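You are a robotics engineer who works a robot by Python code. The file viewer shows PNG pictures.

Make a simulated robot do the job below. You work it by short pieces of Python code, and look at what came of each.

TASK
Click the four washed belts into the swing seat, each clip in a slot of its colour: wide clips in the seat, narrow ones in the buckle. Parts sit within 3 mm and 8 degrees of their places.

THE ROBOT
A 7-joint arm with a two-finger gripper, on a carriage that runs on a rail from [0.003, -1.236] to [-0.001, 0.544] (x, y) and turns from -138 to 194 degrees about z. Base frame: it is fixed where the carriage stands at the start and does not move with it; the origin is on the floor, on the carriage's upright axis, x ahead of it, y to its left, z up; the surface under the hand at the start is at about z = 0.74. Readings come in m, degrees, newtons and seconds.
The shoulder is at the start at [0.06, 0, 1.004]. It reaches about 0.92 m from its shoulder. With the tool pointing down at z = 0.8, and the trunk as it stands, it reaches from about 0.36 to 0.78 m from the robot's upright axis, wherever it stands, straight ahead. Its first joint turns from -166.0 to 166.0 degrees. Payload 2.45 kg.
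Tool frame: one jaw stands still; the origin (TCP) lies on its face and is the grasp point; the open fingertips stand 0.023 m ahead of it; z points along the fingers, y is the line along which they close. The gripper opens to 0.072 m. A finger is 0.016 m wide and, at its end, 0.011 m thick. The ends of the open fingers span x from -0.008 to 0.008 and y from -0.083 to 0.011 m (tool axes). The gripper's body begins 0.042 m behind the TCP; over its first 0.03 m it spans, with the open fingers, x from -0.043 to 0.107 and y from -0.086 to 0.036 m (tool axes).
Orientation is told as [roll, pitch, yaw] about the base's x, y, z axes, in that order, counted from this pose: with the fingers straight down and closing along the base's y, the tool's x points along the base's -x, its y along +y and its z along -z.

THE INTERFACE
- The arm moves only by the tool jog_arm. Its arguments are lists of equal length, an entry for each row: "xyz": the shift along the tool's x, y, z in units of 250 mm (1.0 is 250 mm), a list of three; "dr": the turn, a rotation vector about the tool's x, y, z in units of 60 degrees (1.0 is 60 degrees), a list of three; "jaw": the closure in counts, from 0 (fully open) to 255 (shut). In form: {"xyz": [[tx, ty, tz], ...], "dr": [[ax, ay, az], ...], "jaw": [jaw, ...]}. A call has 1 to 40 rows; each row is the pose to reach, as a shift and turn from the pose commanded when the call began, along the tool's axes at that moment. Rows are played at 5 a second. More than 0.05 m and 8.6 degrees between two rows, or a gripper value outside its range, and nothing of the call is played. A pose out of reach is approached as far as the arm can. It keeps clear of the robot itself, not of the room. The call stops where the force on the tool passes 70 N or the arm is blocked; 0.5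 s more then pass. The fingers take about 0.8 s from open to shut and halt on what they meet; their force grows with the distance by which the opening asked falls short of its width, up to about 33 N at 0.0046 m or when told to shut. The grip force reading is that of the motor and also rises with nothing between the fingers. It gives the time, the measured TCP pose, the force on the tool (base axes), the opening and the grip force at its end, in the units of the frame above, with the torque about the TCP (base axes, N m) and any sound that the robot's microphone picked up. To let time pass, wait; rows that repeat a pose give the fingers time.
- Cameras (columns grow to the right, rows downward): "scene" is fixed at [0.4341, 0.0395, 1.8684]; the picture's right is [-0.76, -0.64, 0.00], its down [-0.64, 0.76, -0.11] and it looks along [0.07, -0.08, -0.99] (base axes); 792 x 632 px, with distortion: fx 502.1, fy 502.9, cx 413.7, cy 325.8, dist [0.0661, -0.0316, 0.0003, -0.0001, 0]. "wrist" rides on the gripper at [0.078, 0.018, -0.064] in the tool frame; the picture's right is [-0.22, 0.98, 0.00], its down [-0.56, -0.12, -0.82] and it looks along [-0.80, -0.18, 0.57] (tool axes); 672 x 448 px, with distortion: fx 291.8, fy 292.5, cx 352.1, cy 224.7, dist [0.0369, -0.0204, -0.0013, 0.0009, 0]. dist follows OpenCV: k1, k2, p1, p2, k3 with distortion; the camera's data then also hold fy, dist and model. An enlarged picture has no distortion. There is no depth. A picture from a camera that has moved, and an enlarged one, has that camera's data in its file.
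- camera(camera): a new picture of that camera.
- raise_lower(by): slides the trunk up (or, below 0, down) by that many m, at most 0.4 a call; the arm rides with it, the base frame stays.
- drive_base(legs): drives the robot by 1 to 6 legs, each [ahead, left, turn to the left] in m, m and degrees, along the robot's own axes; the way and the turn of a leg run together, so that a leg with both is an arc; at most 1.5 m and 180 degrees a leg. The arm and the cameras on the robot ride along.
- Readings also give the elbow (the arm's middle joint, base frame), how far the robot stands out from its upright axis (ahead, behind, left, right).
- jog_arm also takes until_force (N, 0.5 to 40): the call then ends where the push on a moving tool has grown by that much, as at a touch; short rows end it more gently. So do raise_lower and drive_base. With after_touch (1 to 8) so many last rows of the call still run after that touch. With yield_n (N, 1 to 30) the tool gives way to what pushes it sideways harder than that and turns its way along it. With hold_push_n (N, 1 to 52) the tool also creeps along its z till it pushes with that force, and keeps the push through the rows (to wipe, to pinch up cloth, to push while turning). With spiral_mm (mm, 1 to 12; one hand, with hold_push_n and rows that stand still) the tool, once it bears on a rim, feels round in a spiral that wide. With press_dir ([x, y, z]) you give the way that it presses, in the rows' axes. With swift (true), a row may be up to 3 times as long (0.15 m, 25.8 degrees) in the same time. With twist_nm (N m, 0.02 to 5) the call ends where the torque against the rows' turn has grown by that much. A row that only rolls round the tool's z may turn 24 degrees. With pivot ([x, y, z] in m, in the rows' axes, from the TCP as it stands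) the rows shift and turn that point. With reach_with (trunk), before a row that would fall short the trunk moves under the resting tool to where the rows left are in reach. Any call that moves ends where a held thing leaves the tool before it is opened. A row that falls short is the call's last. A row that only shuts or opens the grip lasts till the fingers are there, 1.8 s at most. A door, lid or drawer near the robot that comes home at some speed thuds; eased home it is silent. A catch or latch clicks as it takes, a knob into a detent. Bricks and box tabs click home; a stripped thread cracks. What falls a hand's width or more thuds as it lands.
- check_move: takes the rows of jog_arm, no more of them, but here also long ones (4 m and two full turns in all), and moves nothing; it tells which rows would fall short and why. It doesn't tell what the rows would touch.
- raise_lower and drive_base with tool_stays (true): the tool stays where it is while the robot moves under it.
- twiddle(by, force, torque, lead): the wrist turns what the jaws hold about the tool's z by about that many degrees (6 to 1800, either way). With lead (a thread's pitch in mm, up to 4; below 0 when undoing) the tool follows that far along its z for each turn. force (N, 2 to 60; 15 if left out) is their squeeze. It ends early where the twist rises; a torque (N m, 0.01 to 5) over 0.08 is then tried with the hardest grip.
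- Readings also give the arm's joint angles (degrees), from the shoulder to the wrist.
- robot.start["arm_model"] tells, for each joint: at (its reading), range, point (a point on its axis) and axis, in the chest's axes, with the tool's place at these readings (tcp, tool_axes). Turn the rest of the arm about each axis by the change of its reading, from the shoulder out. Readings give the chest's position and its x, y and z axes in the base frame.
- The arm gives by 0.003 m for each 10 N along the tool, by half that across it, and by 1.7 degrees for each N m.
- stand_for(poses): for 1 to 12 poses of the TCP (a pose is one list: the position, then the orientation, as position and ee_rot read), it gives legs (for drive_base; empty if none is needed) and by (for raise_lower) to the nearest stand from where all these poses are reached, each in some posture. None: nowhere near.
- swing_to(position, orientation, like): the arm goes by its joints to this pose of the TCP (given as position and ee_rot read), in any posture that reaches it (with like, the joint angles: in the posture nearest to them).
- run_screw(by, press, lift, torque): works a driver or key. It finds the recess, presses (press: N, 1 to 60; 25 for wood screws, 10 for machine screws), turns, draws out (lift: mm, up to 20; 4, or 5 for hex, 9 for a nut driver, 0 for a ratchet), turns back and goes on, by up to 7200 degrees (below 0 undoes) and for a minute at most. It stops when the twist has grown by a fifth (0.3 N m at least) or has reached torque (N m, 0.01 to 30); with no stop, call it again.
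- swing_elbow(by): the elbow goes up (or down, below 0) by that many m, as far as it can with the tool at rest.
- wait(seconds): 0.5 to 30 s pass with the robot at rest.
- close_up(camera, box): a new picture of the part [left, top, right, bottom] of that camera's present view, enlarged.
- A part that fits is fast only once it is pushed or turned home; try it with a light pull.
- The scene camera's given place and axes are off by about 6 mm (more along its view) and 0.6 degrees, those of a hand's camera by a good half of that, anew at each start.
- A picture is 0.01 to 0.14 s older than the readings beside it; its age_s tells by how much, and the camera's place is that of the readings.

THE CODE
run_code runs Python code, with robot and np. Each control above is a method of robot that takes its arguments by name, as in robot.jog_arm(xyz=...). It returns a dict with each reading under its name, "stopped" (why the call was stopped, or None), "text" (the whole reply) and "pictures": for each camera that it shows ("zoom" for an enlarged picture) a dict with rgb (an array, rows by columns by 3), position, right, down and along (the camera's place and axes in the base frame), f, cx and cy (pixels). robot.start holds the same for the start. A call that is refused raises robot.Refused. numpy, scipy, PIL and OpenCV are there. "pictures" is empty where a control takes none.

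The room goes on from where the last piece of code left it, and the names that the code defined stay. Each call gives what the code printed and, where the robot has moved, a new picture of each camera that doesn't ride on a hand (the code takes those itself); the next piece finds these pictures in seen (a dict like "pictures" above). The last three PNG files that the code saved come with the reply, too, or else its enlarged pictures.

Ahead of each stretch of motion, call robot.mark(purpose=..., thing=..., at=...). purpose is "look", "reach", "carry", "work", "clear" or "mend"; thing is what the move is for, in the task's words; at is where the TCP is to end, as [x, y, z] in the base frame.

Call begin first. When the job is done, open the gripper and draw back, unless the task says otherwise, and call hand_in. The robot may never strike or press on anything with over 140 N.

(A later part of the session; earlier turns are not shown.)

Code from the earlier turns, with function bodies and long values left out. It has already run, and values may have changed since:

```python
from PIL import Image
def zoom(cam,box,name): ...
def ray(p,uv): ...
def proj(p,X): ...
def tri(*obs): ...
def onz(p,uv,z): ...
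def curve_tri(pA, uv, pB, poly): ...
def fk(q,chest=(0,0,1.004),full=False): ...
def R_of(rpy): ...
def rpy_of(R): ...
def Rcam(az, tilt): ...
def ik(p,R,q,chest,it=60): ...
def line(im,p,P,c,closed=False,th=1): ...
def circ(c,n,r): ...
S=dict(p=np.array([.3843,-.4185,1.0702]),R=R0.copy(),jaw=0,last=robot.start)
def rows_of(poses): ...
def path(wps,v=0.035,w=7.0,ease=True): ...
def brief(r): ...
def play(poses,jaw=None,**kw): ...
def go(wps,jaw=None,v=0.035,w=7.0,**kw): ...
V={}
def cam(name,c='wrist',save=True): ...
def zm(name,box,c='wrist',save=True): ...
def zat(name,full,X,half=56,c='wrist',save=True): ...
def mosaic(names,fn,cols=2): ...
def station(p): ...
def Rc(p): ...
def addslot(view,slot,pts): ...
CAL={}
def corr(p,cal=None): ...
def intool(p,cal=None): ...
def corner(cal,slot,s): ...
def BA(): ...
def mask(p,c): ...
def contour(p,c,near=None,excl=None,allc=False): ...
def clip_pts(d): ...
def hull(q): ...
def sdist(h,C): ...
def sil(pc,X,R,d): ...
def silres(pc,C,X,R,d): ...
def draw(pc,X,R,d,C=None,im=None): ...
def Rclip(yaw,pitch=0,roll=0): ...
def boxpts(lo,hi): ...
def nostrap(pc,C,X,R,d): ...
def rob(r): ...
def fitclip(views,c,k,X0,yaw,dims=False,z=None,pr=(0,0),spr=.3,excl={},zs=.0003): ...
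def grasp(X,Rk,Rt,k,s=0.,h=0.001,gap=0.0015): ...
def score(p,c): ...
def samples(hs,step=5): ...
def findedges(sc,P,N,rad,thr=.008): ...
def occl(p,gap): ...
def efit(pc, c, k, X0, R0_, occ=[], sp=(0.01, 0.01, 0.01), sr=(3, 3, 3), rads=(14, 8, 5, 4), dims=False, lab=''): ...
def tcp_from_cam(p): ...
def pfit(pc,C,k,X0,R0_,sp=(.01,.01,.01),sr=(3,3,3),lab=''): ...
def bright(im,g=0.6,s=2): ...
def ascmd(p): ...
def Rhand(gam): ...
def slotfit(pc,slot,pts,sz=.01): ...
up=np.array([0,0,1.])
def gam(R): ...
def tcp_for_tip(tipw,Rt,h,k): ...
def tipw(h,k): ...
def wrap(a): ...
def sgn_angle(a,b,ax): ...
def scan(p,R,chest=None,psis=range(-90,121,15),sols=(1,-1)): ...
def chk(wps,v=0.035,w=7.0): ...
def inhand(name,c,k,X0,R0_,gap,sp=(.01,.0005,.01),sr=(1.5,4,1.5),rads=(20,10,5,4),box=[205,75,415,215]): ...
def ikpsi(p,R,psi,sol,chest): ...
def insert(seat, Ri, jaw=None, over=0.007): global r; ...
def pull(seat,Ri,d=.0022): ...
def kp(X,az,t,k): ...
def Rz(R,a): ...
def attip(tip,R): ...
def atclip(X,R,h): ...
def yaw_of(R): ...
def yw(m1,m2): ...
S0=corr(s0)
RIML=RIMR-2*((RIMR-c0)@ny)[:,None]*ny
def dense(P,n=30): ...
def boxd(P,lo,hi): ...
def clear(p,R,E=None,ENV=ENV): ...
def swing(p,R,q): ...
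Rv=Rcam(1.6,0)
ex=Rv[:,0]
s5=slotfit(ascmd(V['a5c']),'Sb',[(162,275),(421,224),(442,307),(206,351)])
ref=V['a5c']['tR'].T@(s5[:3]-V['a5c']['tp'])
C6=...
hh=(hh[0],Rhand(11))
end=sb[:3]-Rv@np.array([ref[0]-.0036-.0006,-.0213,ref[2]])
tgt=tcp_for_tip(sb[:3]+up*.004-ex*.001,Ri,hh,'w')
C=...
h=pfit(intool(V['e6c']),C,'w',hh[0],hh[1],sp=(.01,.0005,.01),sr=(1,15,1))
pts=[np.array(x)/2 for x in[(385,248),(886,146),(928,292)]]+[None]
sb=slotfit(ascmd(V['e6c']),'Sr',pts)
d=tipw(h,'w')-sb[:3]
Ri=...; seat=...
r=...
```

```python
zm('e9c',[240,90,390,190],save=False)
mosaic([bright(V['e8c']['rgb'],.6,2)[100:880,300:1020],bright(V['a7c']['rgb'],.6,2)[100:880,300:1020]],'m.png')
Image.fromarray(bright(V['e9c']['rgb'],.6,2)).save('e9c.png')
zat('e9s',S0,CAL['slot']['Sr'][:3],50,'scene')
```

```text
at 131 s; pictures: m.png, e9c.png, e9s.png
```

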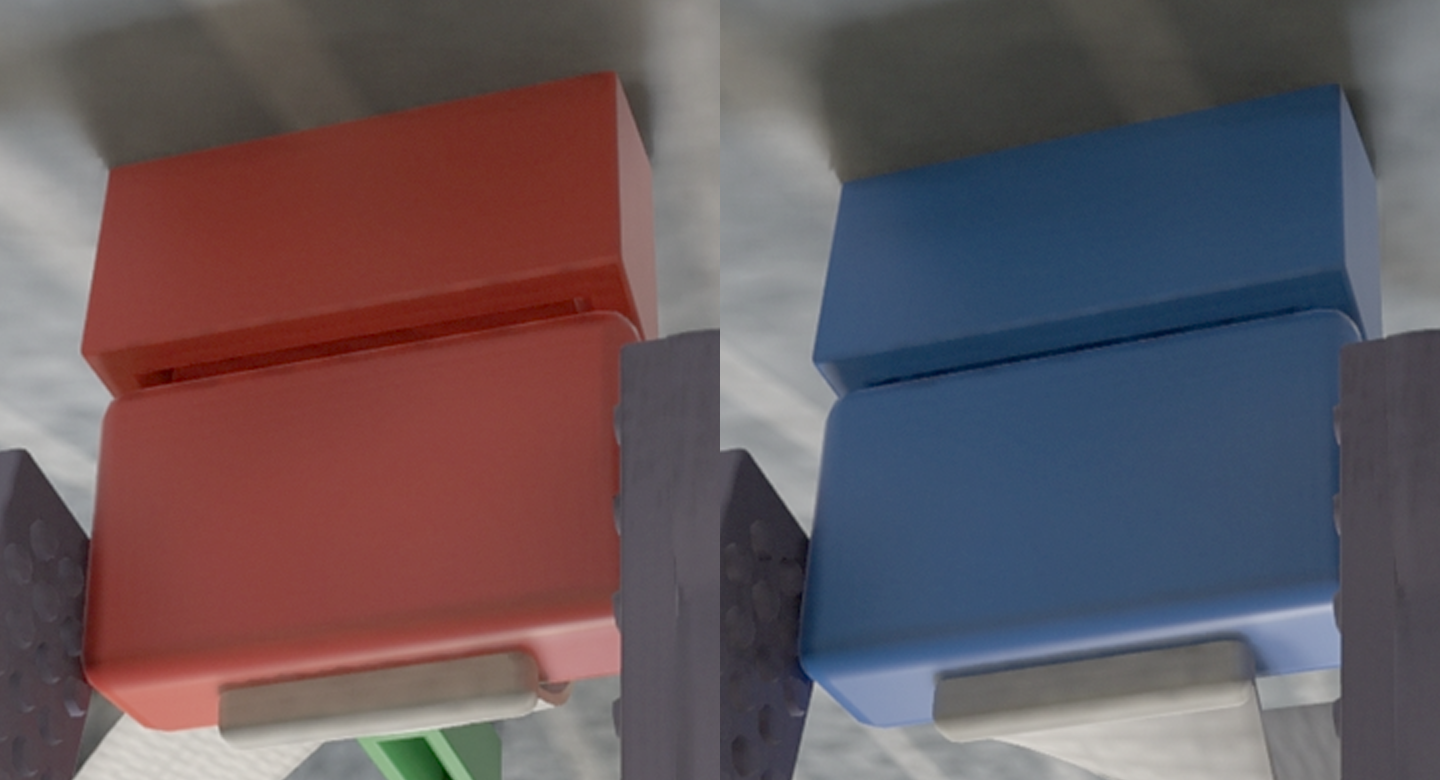

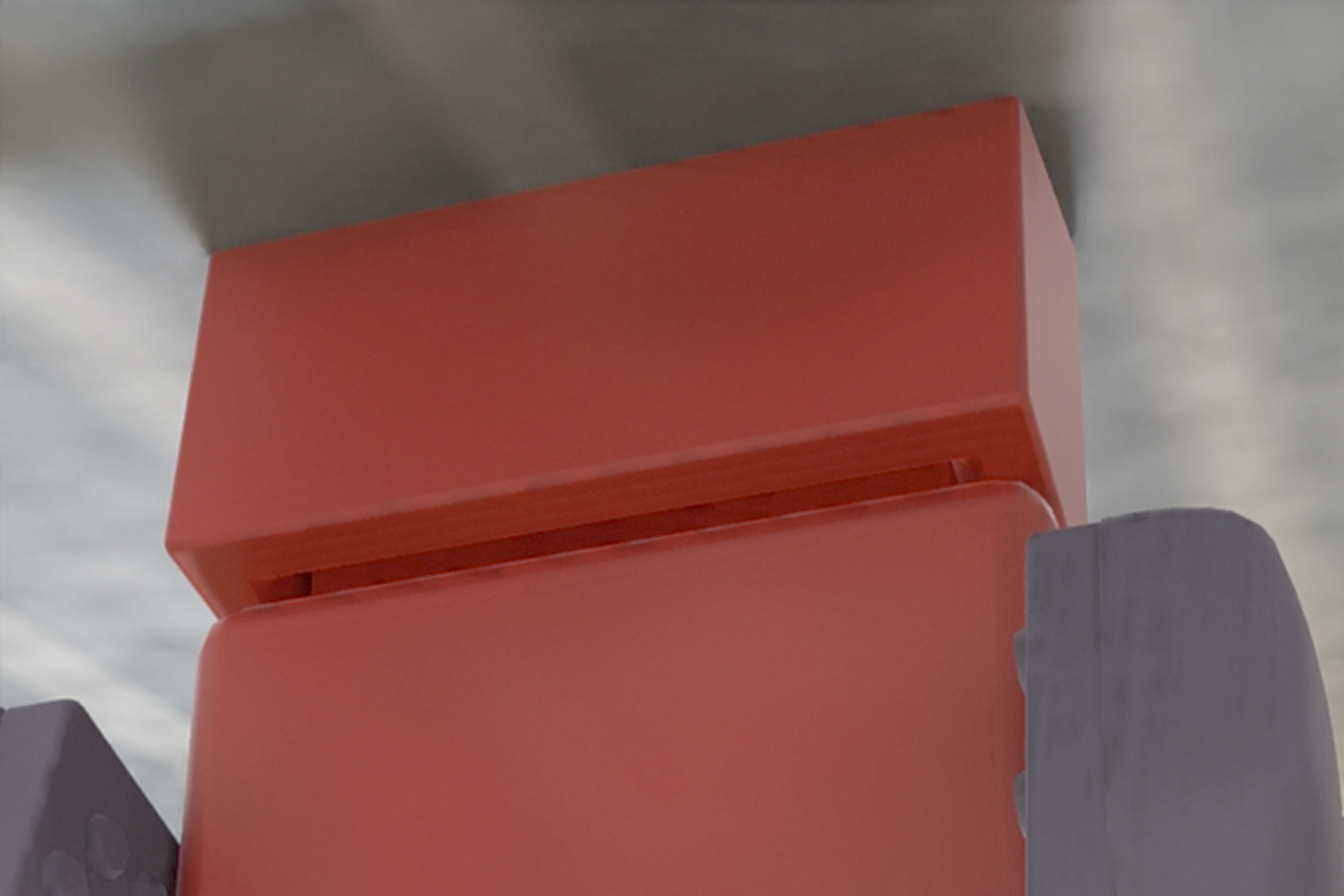

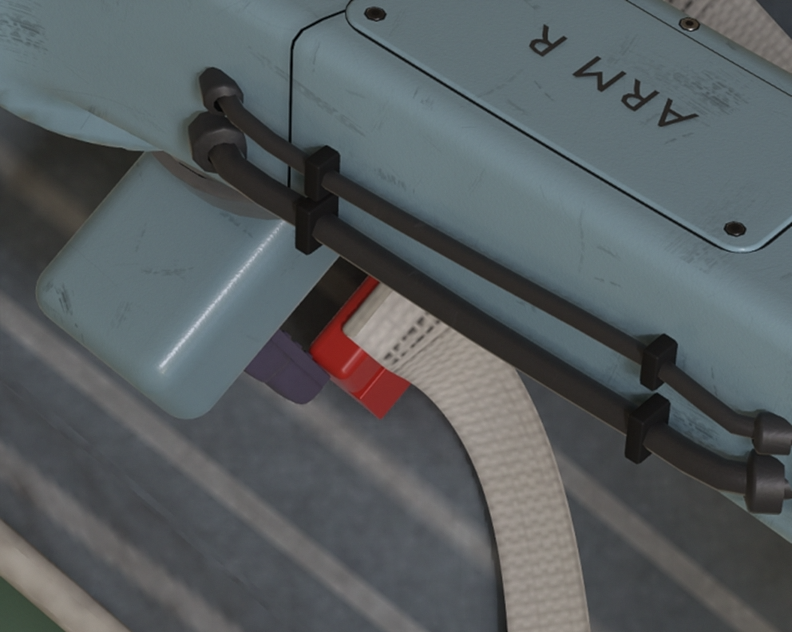

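```python
pz=seat-up*.0108
ps=[(pz+ex*x,Ri) for x in(.0008,.0016,.0024,.003)]
if chk([ps[-1]],v=.001):
    r=play(ps,until_force=14)
    if not r['stopped']:S['p']=ps[-1][0];S['R']=Ri
    if 'snap' in r['text'] and not r['stopped']: r=pull(seat+ex*.002,Ri,.0032)
    zm('e10c',[240,90,390,190],save=False);Image.fromarray(bright(V['e10c']['rgb'],.6,2)).save('m.png')
```

```text
5 rows every row is in reach
t 131.6 pos [0.7504, -0.0186, 0.8843] rot [-0.4, -8.1, -178.5] F [1.1, 0.5, 22.2] M [0.34, 0.37, -0.13] gap 0.0439 32.3 q [19.9, 87.8, 64.6, 28.5, 149.0, -107.1, 38.4] stop None
  > joints allow a turn about the tool's z of: [140.0, -220.0]
  > heard: snap
  off mm [-0.7 -0.2 10.7] deg [ 0.39  0.11 -0.16]
  resync
t 132.3 pos [0.7504, -0.0185, 0.8843] rot [-0.4, -8.0, -178.7] F [3.4, 0.1, -5.9] M [0.24, -0.01, -0.3] gap 0.0438 32.0 q [20.8, 87.1, 64.3, 31.0, 148.7, -106.0, 39.4] stop None
  > joints allow a turn about the tool's z of: [140.0, -220.0]
  off mm [ 0.3 -0.1 -3.3] deg [ 0.4   0.01 -0.36]
at 132 s; pictures: scene, m.png
```

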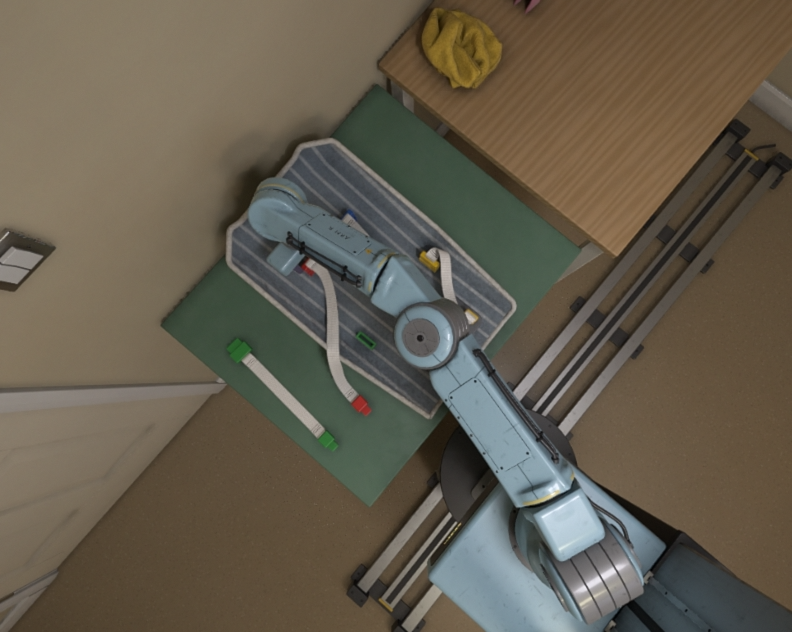

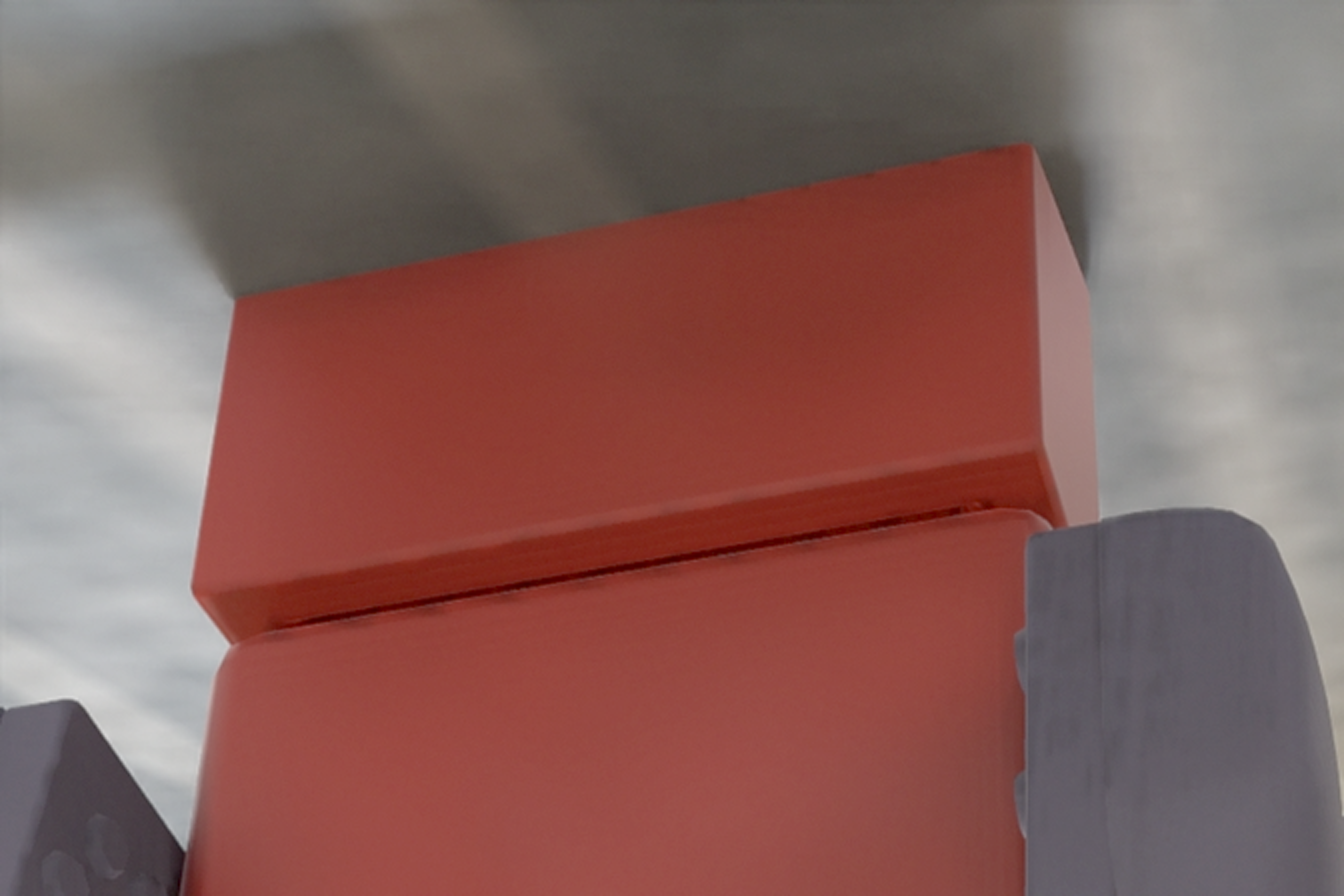

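```python
X0=onz(corr(V['e7s']),(357,382),.7465);zat('f0s',S0,X0,66,'scene',save=False)
f=fitclip(['f0s'],'r','n',X0,172,z=.7465)
ENV=np.vstack([dense(RIML),dense(RIML+[0,-.006,.007]),dense(RIML+[0,0,-.015]),dense(RIML+[0,-.003,-.03])])
ch2=[0,.178,1.104]
for az in(172,178,184):
    for a in(36,42):
        Rt=Rcam(az,a);Rk=Rclip(az)
        for gp in(.028,.036):
            g=grasp(f[0],Rk,Rt,'n',s=-.001,h=.0005,gap=gp);o=ikpsi(g,Rt,70,-1,ch2);print(az,a,gp,clear(g,Rt,o[1],ENV),o[0].round(),o[1].round(2))
Ri2=Rcam(181.6,-54);scan(tcp_for_tip(CAL['slot']['Br'][:3]+up*.03,Ri2,(np.array([-.0014,-.0135,.0228]),Rhand(54)),'n'),Ri2,chest=ch2,sols=(-1,))
```

```text
r n X [0.4854 0.1685 0.7465] ypr [175.7  -0.   -0. ] d  off [[-0.0, -0.0, -0.2]]
172 36 0.028 {'body': -1, 'motor': 35, 'cam': 107, 'flange': 44, 'wrist': 45, 'fore': 48} [ 34.  93.  63.  87. 150. -99. -97.] [ 0.41 -0.02  1.06]
172 36 0.036 {'body': 5, 'motor': 43, 'cam': 114, 'flange': 51, 'wrist': 50, 'fore': 54} [ 33.  93.  63.  87. 150. -99. -96.] [ 0.42 -0.01  1.06]
172 42 0.028 {'body': -4, 'motor': 36, 'cam': 104, 'flange': 39, 'wrist': 31, 'fore': 34} [  32.   95.   63.   82.  157. -106.  -97.] [ 0.42 -0.01  1.05]
172 42 0.036 {'body': 2, 'motor': 44, 'cam': 111, 'flange': 47, 'wrist': 37, 'fore': 40} [  31.   95.   63.   82.  158. -106.  -97.] [ 0.42 -0.    1.05]
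178 36 0.028 {'body': 4, 'motor': 45, 'cam': 107, 'flange': 52, 'wrist': 55, 'fore': 58} [  33.   93.   63.   88.  149. -102.  -99.] [ 0.42 -0.01  1.06]
178 36 0.036 {'body': 11, 'motor': 53, 'cam': 114, 'flange': 59, 'wrist': 61, 'fore': 63} [  32.   93.   63.   88.  149. -101.  -98.] [ 0.42 -0.01  1.06]
178 42 0.028 {'body': 2, 'motor': 46, 'cam': 105, 'flange': 49, 'wrist': 43, 'fore': 45} [  31.   95.   62.   83.  157. -109.  -99.] [ 0.42 -0.    1.05]
178 42 0.036 {'body': 9, 'motor': 54, 'cam': 113, 'flange': 57, 'wrist': 50, 'fore': 51} [  30.   95.   62.   82.  157. -108.  -98.] [0.43 0.01 1.05]
184 36 0.028 {'body': 10, 'motor': 55, 'cam': 106, 'flange': 59, 'wrist': 66, 'fore': 67} [  32.   93.   63.   89.  148. -104. -101.] [ 0.42 -0.01  1.06]
184 36 0.036 {'body': 18, 'motor': 63, 'cam': 114, 'flange': 67, 'wrist': 72, 'fore': 72} [  31.   93.   63.   89.  148. -103. -100.] [ 0.42 -0.    1.06]
184 42 0.028 {'body': 9, 'motor': 55, 'cam': 106, 'flange': 58, 'wrist': 56, 'fore': 56} [  30.   95.   62.   84.  156. -111. -100.] [0.43 0.01 1.05]
184 42 0.036 {'body': 17, 'motor': 63, 'cam': 114, 'flange': 66, 'wrist': 63, 'fore': 61} [  29.   95.   62.   84.  156. -111. -100.] [0.43 0.01 1.05]
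 sol -1 [-90, -75, -60, -45, -30, -15, 0, 15, 30, 45, 60, 75, 90, 105] (0, [40, 48, 0, 141, -18, -72, 13], [0.31, -0.03, 1.35])
at 132 s; pictures: 235_zoom.png
```

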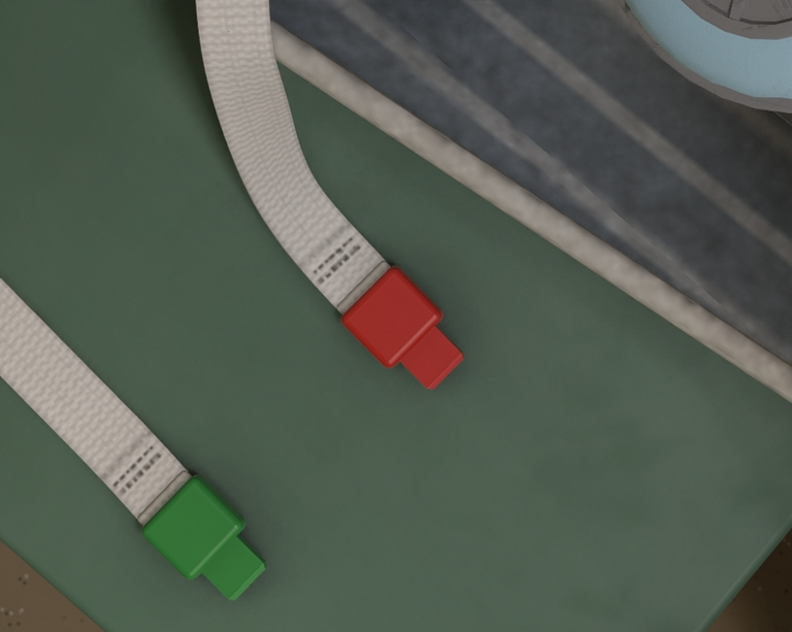

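```python
def drive(dy):
    pb=np.array(S['last']['position']);ca=robot.camera(camera='wrist')['pictures']['wrist'];y0=S['last']['chest position'][1]
    r=robot.drive_base(legs=[[0,dy,0]]);brief(r);S['last']=r;print(r['chest position'])
    cb=robot.camera(camera='wrist')['pictures']['wrist']
    S['p']=S['p']+np.array([0,np.mean([r['position'][1]-pb[1],cb['position'][1]-ca['position'][1],r['chest position'][1]-y0]),0]);return r
p1=seat+ex*.0025
wps=[(p1+[0,-.002,.02],Ri),([.738,-.022,.965],Rcam(12,0))]
Rt=Rcam(180,36);g=grasp(f[0],Rclip(180),Rt,'n',s=-.001,h=.0005,gap=.036);pre=g-.012*Rt[:,2]+up*.022
if chk(wps):
    robot.mark(purpose='clear',thing='red belt, wide clip',at=list(wps[1][0]))
    r=play([(p1,Ri)]*2,jaw=70)
    r=go(wps)
    robot.mark(purpose='reach',thing='red belt, narrow clip',at=list(g))
    r=drive(.09)
    wps=[([.63,.16,.965],Rcam(95,5)),([.525,.218,.87],Rcam(172,30)),(pre,Rt)]
    if chk(wps+[(g,Rt)]):
        r=go(wps,jaw=0);print(r['elbow'])
        f1=cam('f1');zat('f1c',ascmd(f1),f[0]+.006*f[1][:,0],105,save=False);Image.fromarray(bright(V['f1c']['rgb'],.7,2)).save('m.png')
```

```text
4 rows every row is in reach
t 133.3 pos [0.7503, -0.0189, 0.8843] rot [0.4, -8.0, -178.3] F [0.6, -0.2, 1.0] M [0.0, 0.01, 0.0] gap 0.0518 0.1 q [20.6, 87.1, 64.0, 30.8, 148.2, -106.0, 39.1] stop None
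  > joints allow a turn about the tool's z of: [140.0, -220.0]
  off mm [-0.3 -0.5 -0.1] deg [-0.4  -0.01  0.16]
t 134.8 pos [0.738, -0.0207, 0.9654] rot [0.2, 0.3, -168.3] F [0.9, -0.2, 0.0] M [-0.02, 0.0, -0.01] gap 0.0518 0.0 q [31.4, 78.1, 71.2, 53.4, 141.1, -99.0, 37.1] stop None
  > joints allow a turn about the tool's z of: [150.0, -230.0]
  off mm [0.  1.3 0.4] deg [-0.13 -0.33 -0.3 ]
t 136.2 pos [0.7369, 0.0672, 0.9649] rot [0.2, 0.2, -168.3] F [-0.8, -0.4, -1.2] M [-0.02, -0.03, 0.0] gap 0.0518 0.0 q [31.4, 78.1, 71.2, 53.4, 141.1, -99.0, 37.1] stop None
[-0.0003, 0.1771, 1.1031]
29 rows every row is in reach
t 142.2 pos [0.5066, 0.2198, 0.7965] rot [0.0, 36.1, -0.4] F [0.4, 0.5, 1.2] M [-0.01, 0.04, -0.02] gap 0.0718 0.1 q [35.5, 103.4, 80.6, 88.5, 151.1, -126.4, -79.3] stop None
  > joints allow a turn about the tool's z of: [290.0, -120.0]
  off mm [-0.4  1.1 -0.8] deg [ 0.   0.1 -0.4]
[0.3969, -0.0208, 1.0064]
at 142 s; pictures: scene, f1.png, m.png
```

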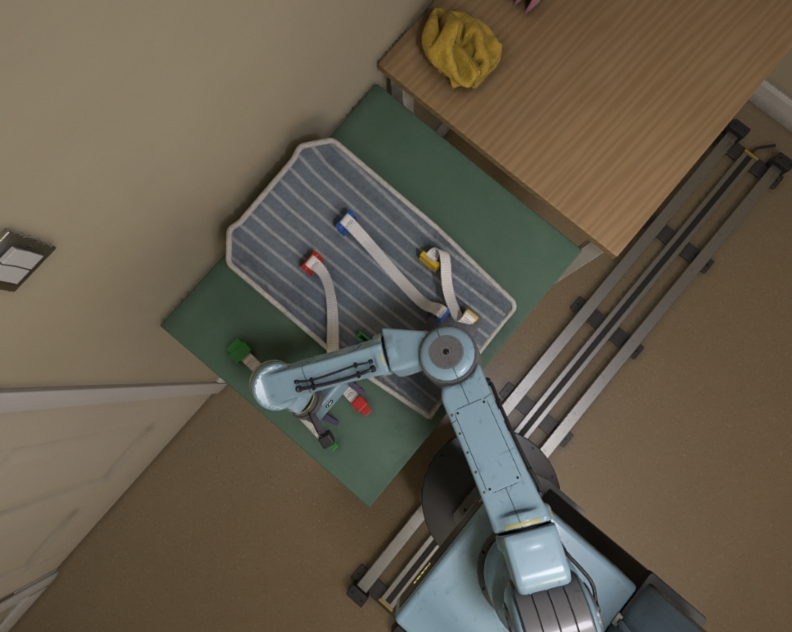

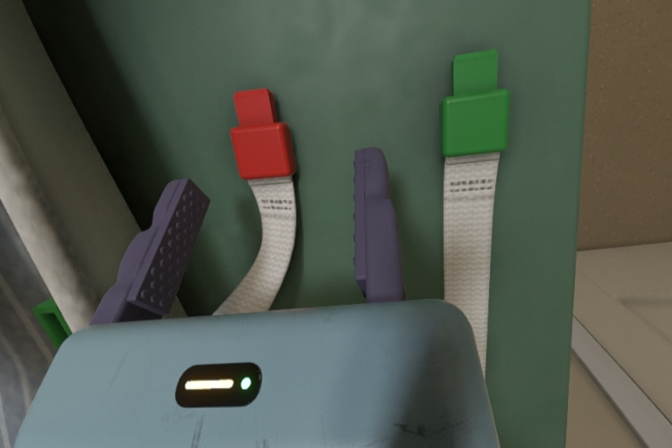

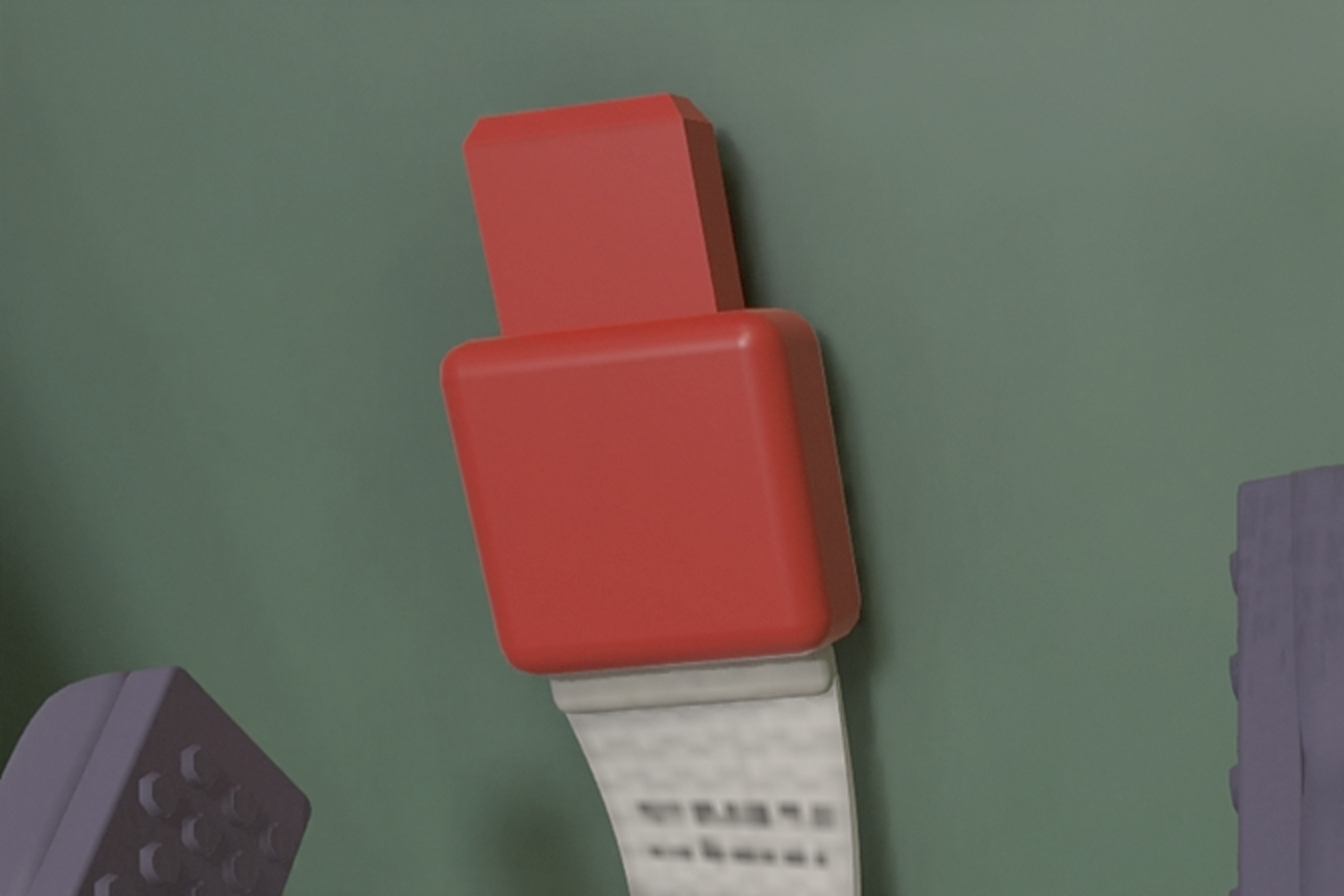

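```python
C=np.array([(441,385),(470,510),(500,640),(535,674),(465,342),(775,308),(805,319),(825,370),(843,485),(860,595),(850,630),(465,165),(499,325),(717,145),(743,295),(495,115),(580,104),(660,94)])/2
e=pfit(ascmd(V['f1c']),C,'n',f[0],f[1],sr=(.5,.5,5));print(yaw_of(e[1]))
g=grasp(np.r_[e[0][:2],.7475],Rclip(180),Rt,'n',s=-.001,h=.0003,gap=.037);print(g,clear(g,Rt,None,ENV))
r=go([(g,Rt)],v=.01,until_force=3);print(r['elbow'])
if not r['stopped']:
    n=6
    r=play([(g+[.008*(i+1)/n,0,0],Rt) for i in range(n)],jaw=np.linspace(0,128,n+1)[1:])
f2=cam('f2');zm('f2c',[205,75,415,215],save=False);Image.fromarray(bright(V['f2c']['rgb'],.7,2)).save('m.png')
```

```text
X [0.483  0.168  0.7487] drot [ 0.1 -0.   0.1] sd [0.08 0.2  0.45 0.49 0.48 0.32] res [ 0.2 -0.1 -0.2  0.   1.5  1.4  0.3  0.6  0.2 -0.4  0.3  0.8  1.1  0.7
  0.5 -0.6 -0.8 -1.2]
175.73537734489628
[0.4975 0.2193 0.7664] {'body': 15, 'motor': 57, 'cam': 115, 'flange': 63, 'wrist': 66}
t 144.0 pos [0.4984, 0.2207, 0.7667] rot [0.0, 36.1, -0.5] F [0.6, 0.8, 0.2] M [0.0, -0.03, 0.03] gap 0.0718 0.1 q [35.5, 104.0, 76.6, 88.4, 146.7, -120.3, -83.9] stop None
  > joints allow a turn about the tool's z of: [290.0, -110.0]
  off mm [0.9 1.4 0.3] deg [ 0.   0.1 -0.5]
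[0.3976, -0.0228, 0.9986]
t 145.7 pos [0.5065, 0.2204, 0.7661] rot [-0.1, 36.1, -0.5] F [0.0, -1.0, 0.1] M [0.03, 0.01, 0.0] gap 0.0375 14.2 q [34.6, 103.7, 76.7, 86.4, 147.3, -120.8, -84.9] stop None
  > joints allow a turn about the tool's z of: [290.0, -110.0]
  off mm [ 1.   1.1 -0.3] deg [-0.08  0.1  -0.44]
at 146 s; pictures: scene, f2.png, m.png
```

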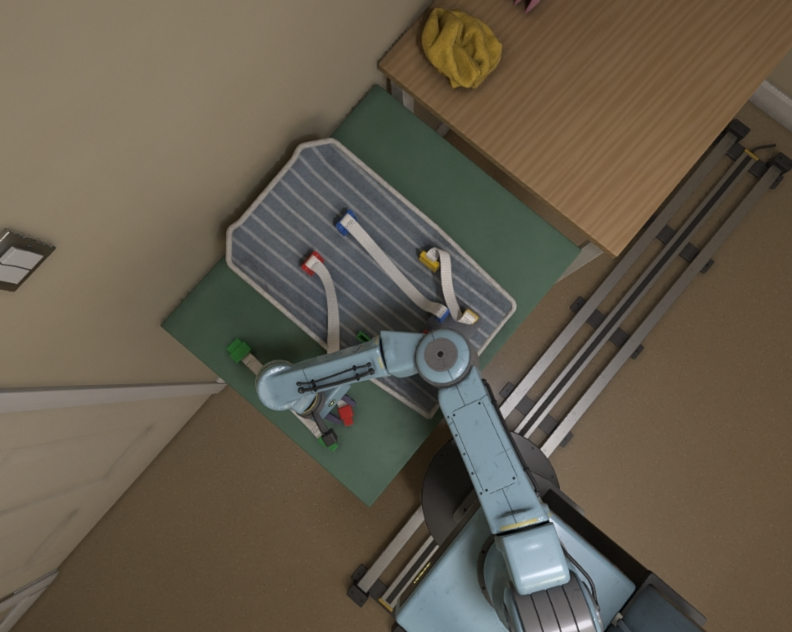

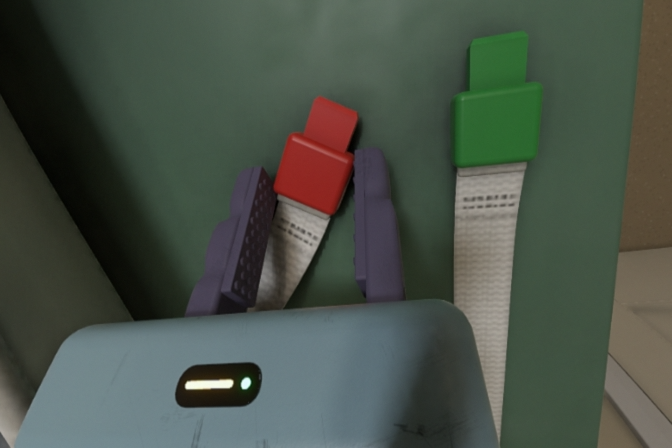

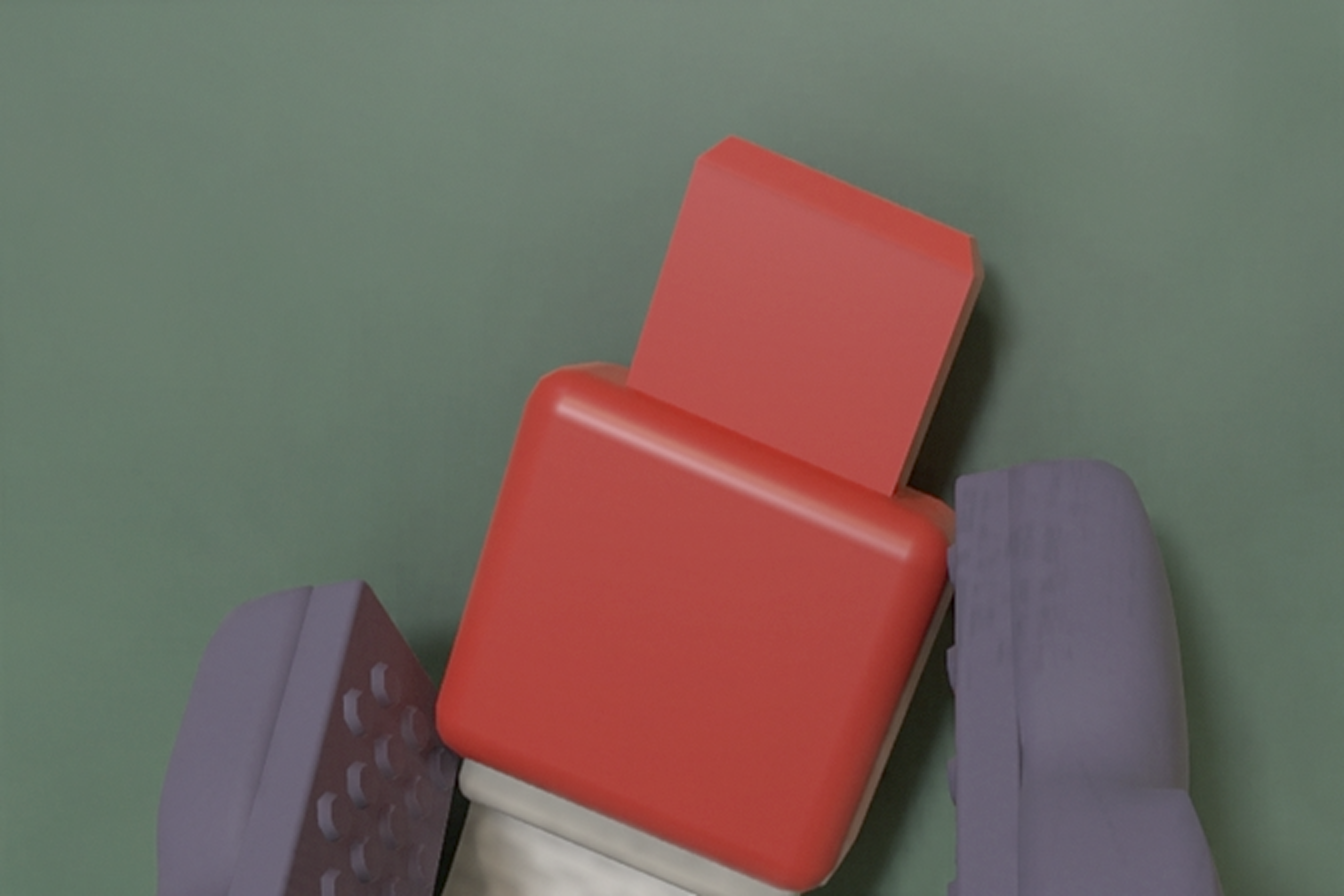

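```python
C=np.array([(522,420),(480,560),(440,695),(447,746),(560,368),(600,362),(940,500),(920,665),(870,795),(845,857),(692,180),(632,372),(975,300),(912,470),(745,142),(850,186),(960,232)])/2
e=pfit(ascmd(V['f2c']),C,'n',np.array([.4915,.2005,.748]),Rclip(146),sr=(3,3,10));print(yaw_of(e[1]),e[1][:,2])
sh=np.array([.036,.030,0.0005]);Xn=e[0]+sh
for az in(180,165,146,130):
    R_=Rcam(az,36);print(az,clear(grasp(Xn,Rclip(az),R_,'n',s=.0015,gap=.002),R_,None,ENV))
R2=Rcam(yaw_of(e[1]),36)
if chk([(S['p']+sh,Rt),(grasp(Xn,Rclip(yaw_of(e[1])),R2,'n',s=.0015,gap=.002),R2)],v=.012,w=6):
    robot.mark(purpose='mend',thing='red belt, narrow clip',at=list(grasp(Xn,Rclip(yaw_of(e[1])),R2,'n',s=.0015,gap=.002)))
    ps=path([(S['p']+sh,Rt)],v=.012)
    r=play(ps+[(ps[-1][0]+.003*Rt[:,1],Rt)]*2,jaw=[128]*len(ps)+[88,88])
    f3=cam('f3');zm('f3c',[195,75,435,235],save=False);Image.fromarray(bright(V['f3c']['rgb'],.7,2)).save('m.png')
```

```text
X [0.4932 0.2014 0.7467] drot [1.5 1.3 2.3] sd [0.07 0.1  0.36 1.37 0.14 0.18] res [ 0.4  0.3  0.   0.5  1.6  1.9  1.7 -0.3  0.2  1.3  0.2 -0.4  0.2  0.7
 -1.5 -1.4 -1.2]
148.312569082365 [-0.0046  0.0351  0.9994]
180 {'body': 38, 'motor': 84, 'cam': 137, 'flange': 87, 'wrist': 83}
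165 {'body': 24, 'motor': 63, 'cam': 138, 'flange': 68, 'wrist': 56}
146 {'body': 16, 'motor': 36, 'cam': 134, 'flange': 42, 'wrist': 29}
130 {'body': 17, 'motor': 23, 'cam': 128, 'flange': 26, 'wrist': 17}
11 rows every row is in reach
t 147.4 pos [0.5406, 0.2535, 0.7668] rot [0.3, 35.8, -0.3] F [0.3, -0.5, -0.1] M [0.03, 0.02, 0.0] gap 0.0475 0.0 q [27.5, 103.9, 78.7, 76.6, 148.9, -122.3, -86.9] stop None
  > joints allow a turn about the tool's z of: [290.0, -110.0]
  off mm [-0.9  1.2 -0.1] deg [ 0.24 -0.2  -0.48]
at 147 s; pictures: scene, f3.png, m.png
```

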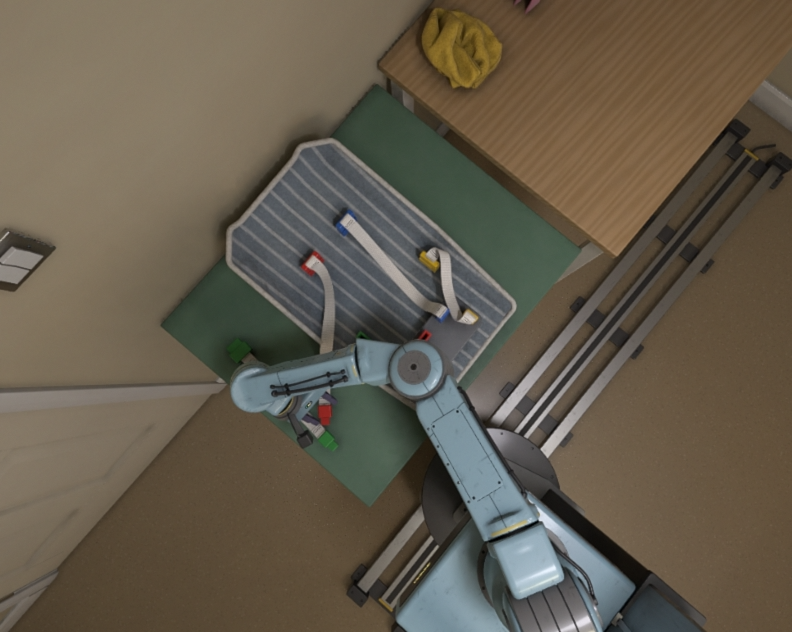

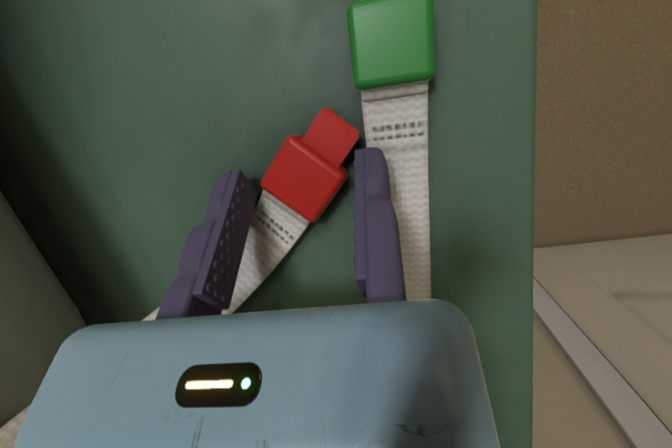

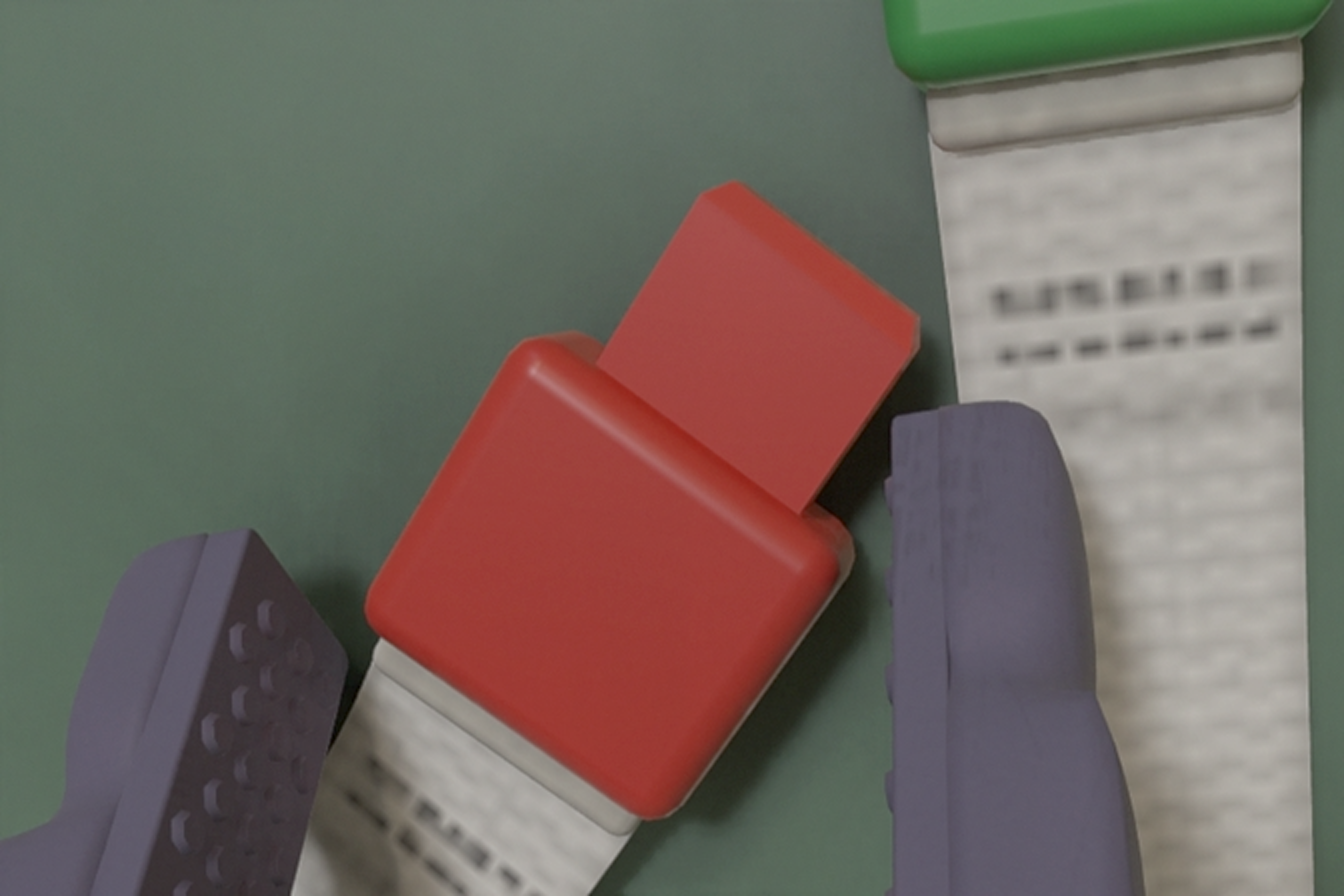

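```python
C=np.array([(495,380),(435,483),(378,578),(367,618),(530,337),(570,332),(835,517),(856,550),(825,608),(760,700),(697,787),(660,820),(690,212),(610,336),(905,368),(820,495),(750,189),(825,246),(905,305)])/2
e=pfit(ascmd(V['f3c']),C,'n',Xn,Rclip(137),sr=(2,2,10));print(yaw_of(e[1]),e[1][:,2])
az=yaw_of(e[1]);R2=Rcam(az,36);Xc=np.r_[e[0][:2],.7472]
g=grasp(Xc,Rclip(az),R2,'n',s=.0015,h=.0003,gap=.002);cl=clear(g,R2,np.array([.41,.0,1.0]),ENV);print(cl)
azm=(az+180)/2
wps=[(grasp(Xc,Rclip(azm),Rcam(azm,36),'n',s=.002,h=.0015,gap=.008),Rcam(azm,36)),(g,R2)]
if min(cl.values())>8 and chk(wps,v=.01,w=6):
    r=go(wps,v=.01,w=6);print(r['elbow'])
    ex0=R2.T@(e[0]-g)
    h=inhand('f4c','r','n',ex0,R2.T@e[1],.047,sp=(.01,.01,.01),sr=(2,4,4));print(ex0)
    ims=[bright(h[2],.7,1)]
    if not r['stopped'] and np.linalg.norm(h[0]-ex0)<.004 and abs(h[1][1,0])<.06:
        r=play([(S['p'],S['R'])],jaw=190)
        zm('f5c',[205,75,415,215],save=False);ims=[bright(V['f5c']['rgb'],.7,2)]
    Image.fromarray(ims[0]).save('m.png')
```

```text
X [0.5306 0.2296 0.7478] drot [ 0.2 -0.5 -2.6] sd [0.06 0.11 0.36 1.14 1.3  0.29] res [-0.5 -0.5  0.2  0.5  1.9  1.3  1.4  1.1  0.2  0.4  0.   0.2 -1.1  0.9
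 -0.4  0.6 -1.3 -1.4 -0.8]
134.4445034458727 [ 0.0091 -0.0044  0.9999]
{'body': 15, 'motor': 24, 'cam': 128, 'flange': 28, 'wrist': 17, 'fore': 21}
10 rows every row is in reach
t 149.9 pos [0.5497, 0.234, 0.7655] rot [0.0, 35.7, -45.7] F [-0.5, 0.1, -0.3] M [0.0, 0.02, 0.04] gap 0.0475 0.0 q [40.5, 107.3, 81.7, 83.7, 139.5, -97.4, -64.9] stop None
  > joints allow a turn about the tool's z of: [260.0, -110.0]
  off mm [-0.9  1.6 -0.6] deg [-0.21 -0.21 -0.14]
[0.3769, -0.0434, 0.9779]
in hand X [-0.0007 -0.0161  0.0208] drot [-0.6 -1.  -0.7] sd [0.31 0.24 0.52 1.93 1.5  0.56] med 0.47 138 
  gamma 55.5
[-0.001  -0.0163  0.0219]
t 150.6 pos [0.5496, 0.2338, 0.7657] rot [0.0, 35.9, -45.6] F [-0.1, -0.4, 0.5] M [0.0, -0.01, 0.01] gap 0.0282 31.5 q [40.5, 107.2, 81.6, 83.7, 139.5, -97.4, -64.9] stop None
  > mean force: [-0.04, 0.07, 0.15]
  > joints allow a turn about the tool's z of: [260.0, -110.0]
  off mm [-1.   1.4 -0.4] deg [-0.07 -0.07 -0.04]
at 151 s; pictures: scene, m.png
```

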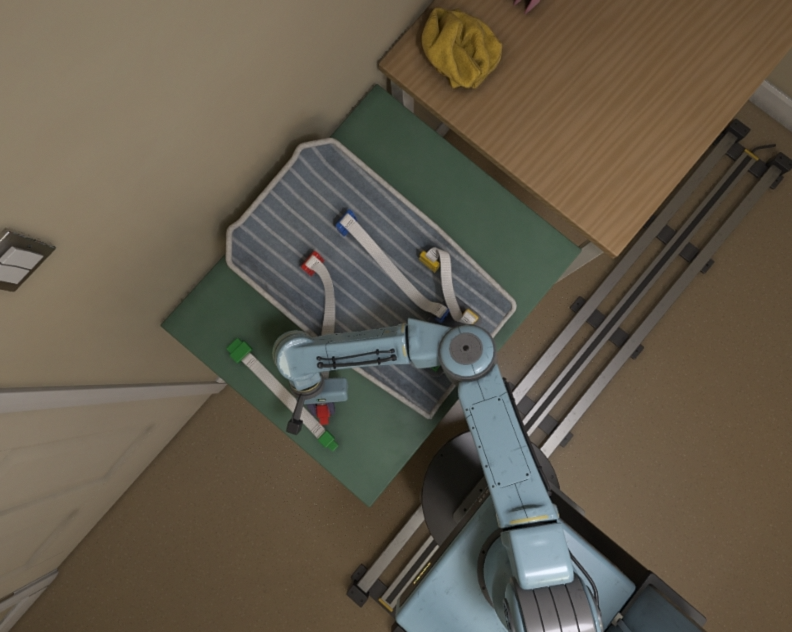

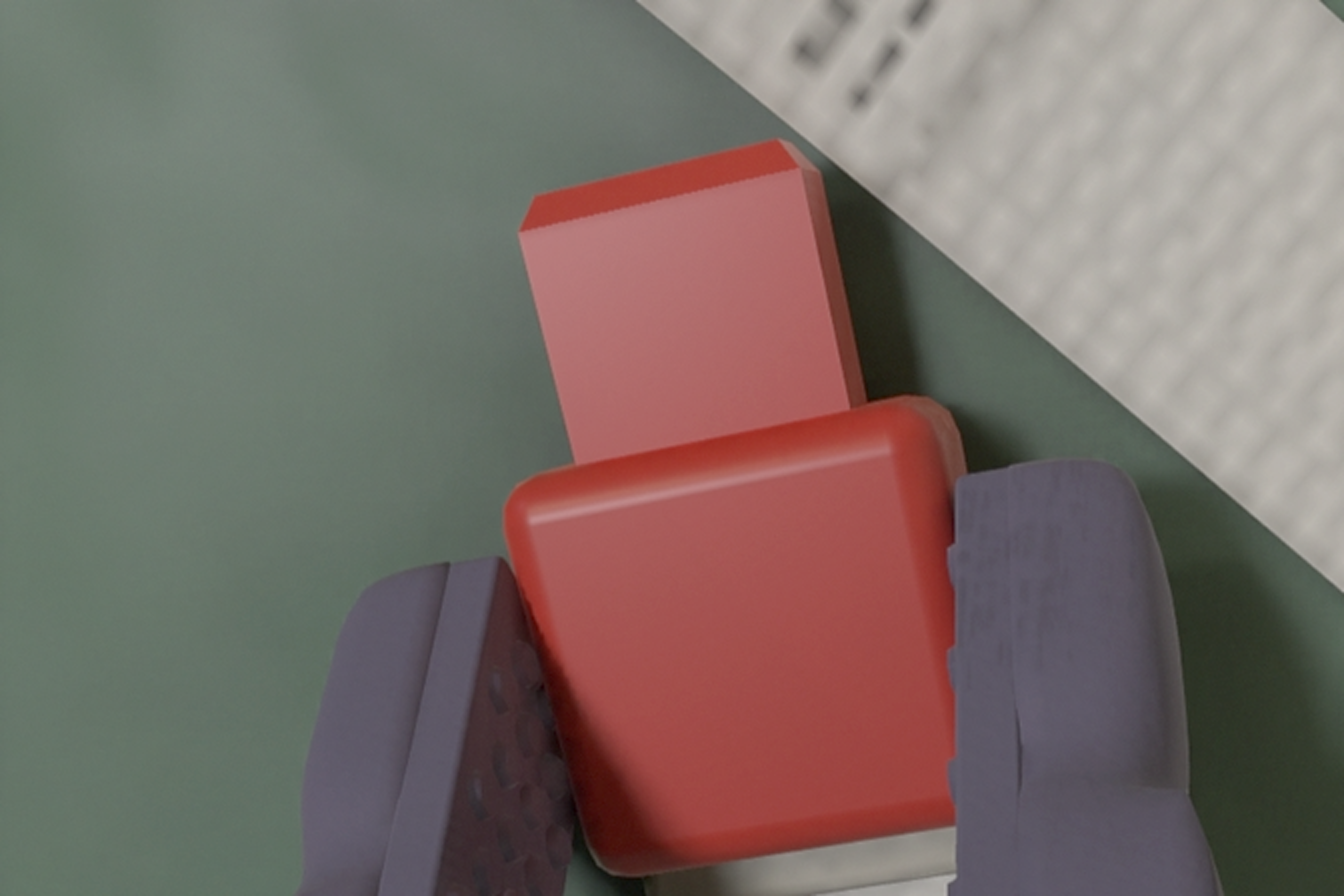

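```python
C=np.array([(504,530),(545,690),(585,840),(625,877),(530,478),(900,395),(945,408),(966,465),(522,248),(572,452),(824,190),(865,392),(550,191),(660,165),(768,140)])/2
h=pfit(intool(V['f5c']),C,'n',np.array([-.001,-.0135,.0215]),Rhand(54),sp=(.01,.001,.01),sr=(1.2,.5,2));print(gam(h[1]))
def Rins(az,h):
    n=np.array([np.cos(np.radians(az)),np.sin(np.radians(az)),0]);Rw=np.stack([-up,np.cross(n,-up),n],1);return Rw@h[1].T
sl=CAL['slot']['Br'];Ri=Rins(181.7,h);print(rpy_of(Ri))
tgt=tcp_for_tip(sl[:3]+up*.013,Ri,h,'n');print(tgt)
wps=[atclip([.532,.229,.785],Rcam(137,31),h),atclip([.53,.205,.865],Rcam(152,8),h),atclip([.505,.11,.90],Rcam(168,-22),h),atclip([.475,.0,.905],Rcam(179,-46),h),(tgt,Ri)]
cl=[clear(p,R) for p,R in path(wps,v=.01,w=2)];print({k:min(c[k] for c in cl) for k in cl[0]})
if chk(wps+[(tgt-up*.036,Ri)],v=.03,w=6.5):
    robot.mark(purpose='carry',thing='red belt, narrow clip',at=list(tgt-up*.029))
    r=go(wps,v=.03,w=6.5);print(r['elbow'])
    f6=cam('f6');zm('f6c',[200,10,470,190],save=False);Image.fromarray(bright(V['f6c']['rgb'],.7,2)).save('m.png')
```

```text
X [-0.0017 -0.0131  0.0211] drot [0.1 0.1 1.2] sd [0.21 0.12 0.3  1.12 0.48 0.26] res [-0.1  0.5  0.6  0.6  1.1  2.3  0.9  0.8 -0.2  0.5  0.1 -0.  -0.9 -0.9
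 -1.1]
53.919930736673926
[  2.048  -53.9025   0.141 ]
[ 0.4488 -0.018   0.8981]
{'body': 14, 'motor': 23, 'cam': 74, 'flange': 31, 'wrist': 21}
20 rows every row is in reach
t 154.6 pos [0.4472, -0.0166, 0.8981] rot [1.6, -54.5, 0.4] F [0.7, -0.1, -0.6] M [-0.04, 0.0, -0.01] gap 0.0282 31.2 q [98.5, 104.0, 77.7, 140.1, 48.1, -63.1, -108.7] stop None
  > joints allow a turn about the tool's z of: [290.0, -310.0]
  off mm [-1.6  1.4 -0. ] deg [-0.26 -0.6  -0.1 ]
[0.0363, -0.2165, 0.9977]
at 155 s; pictures: scene, f6.png, m.png
```

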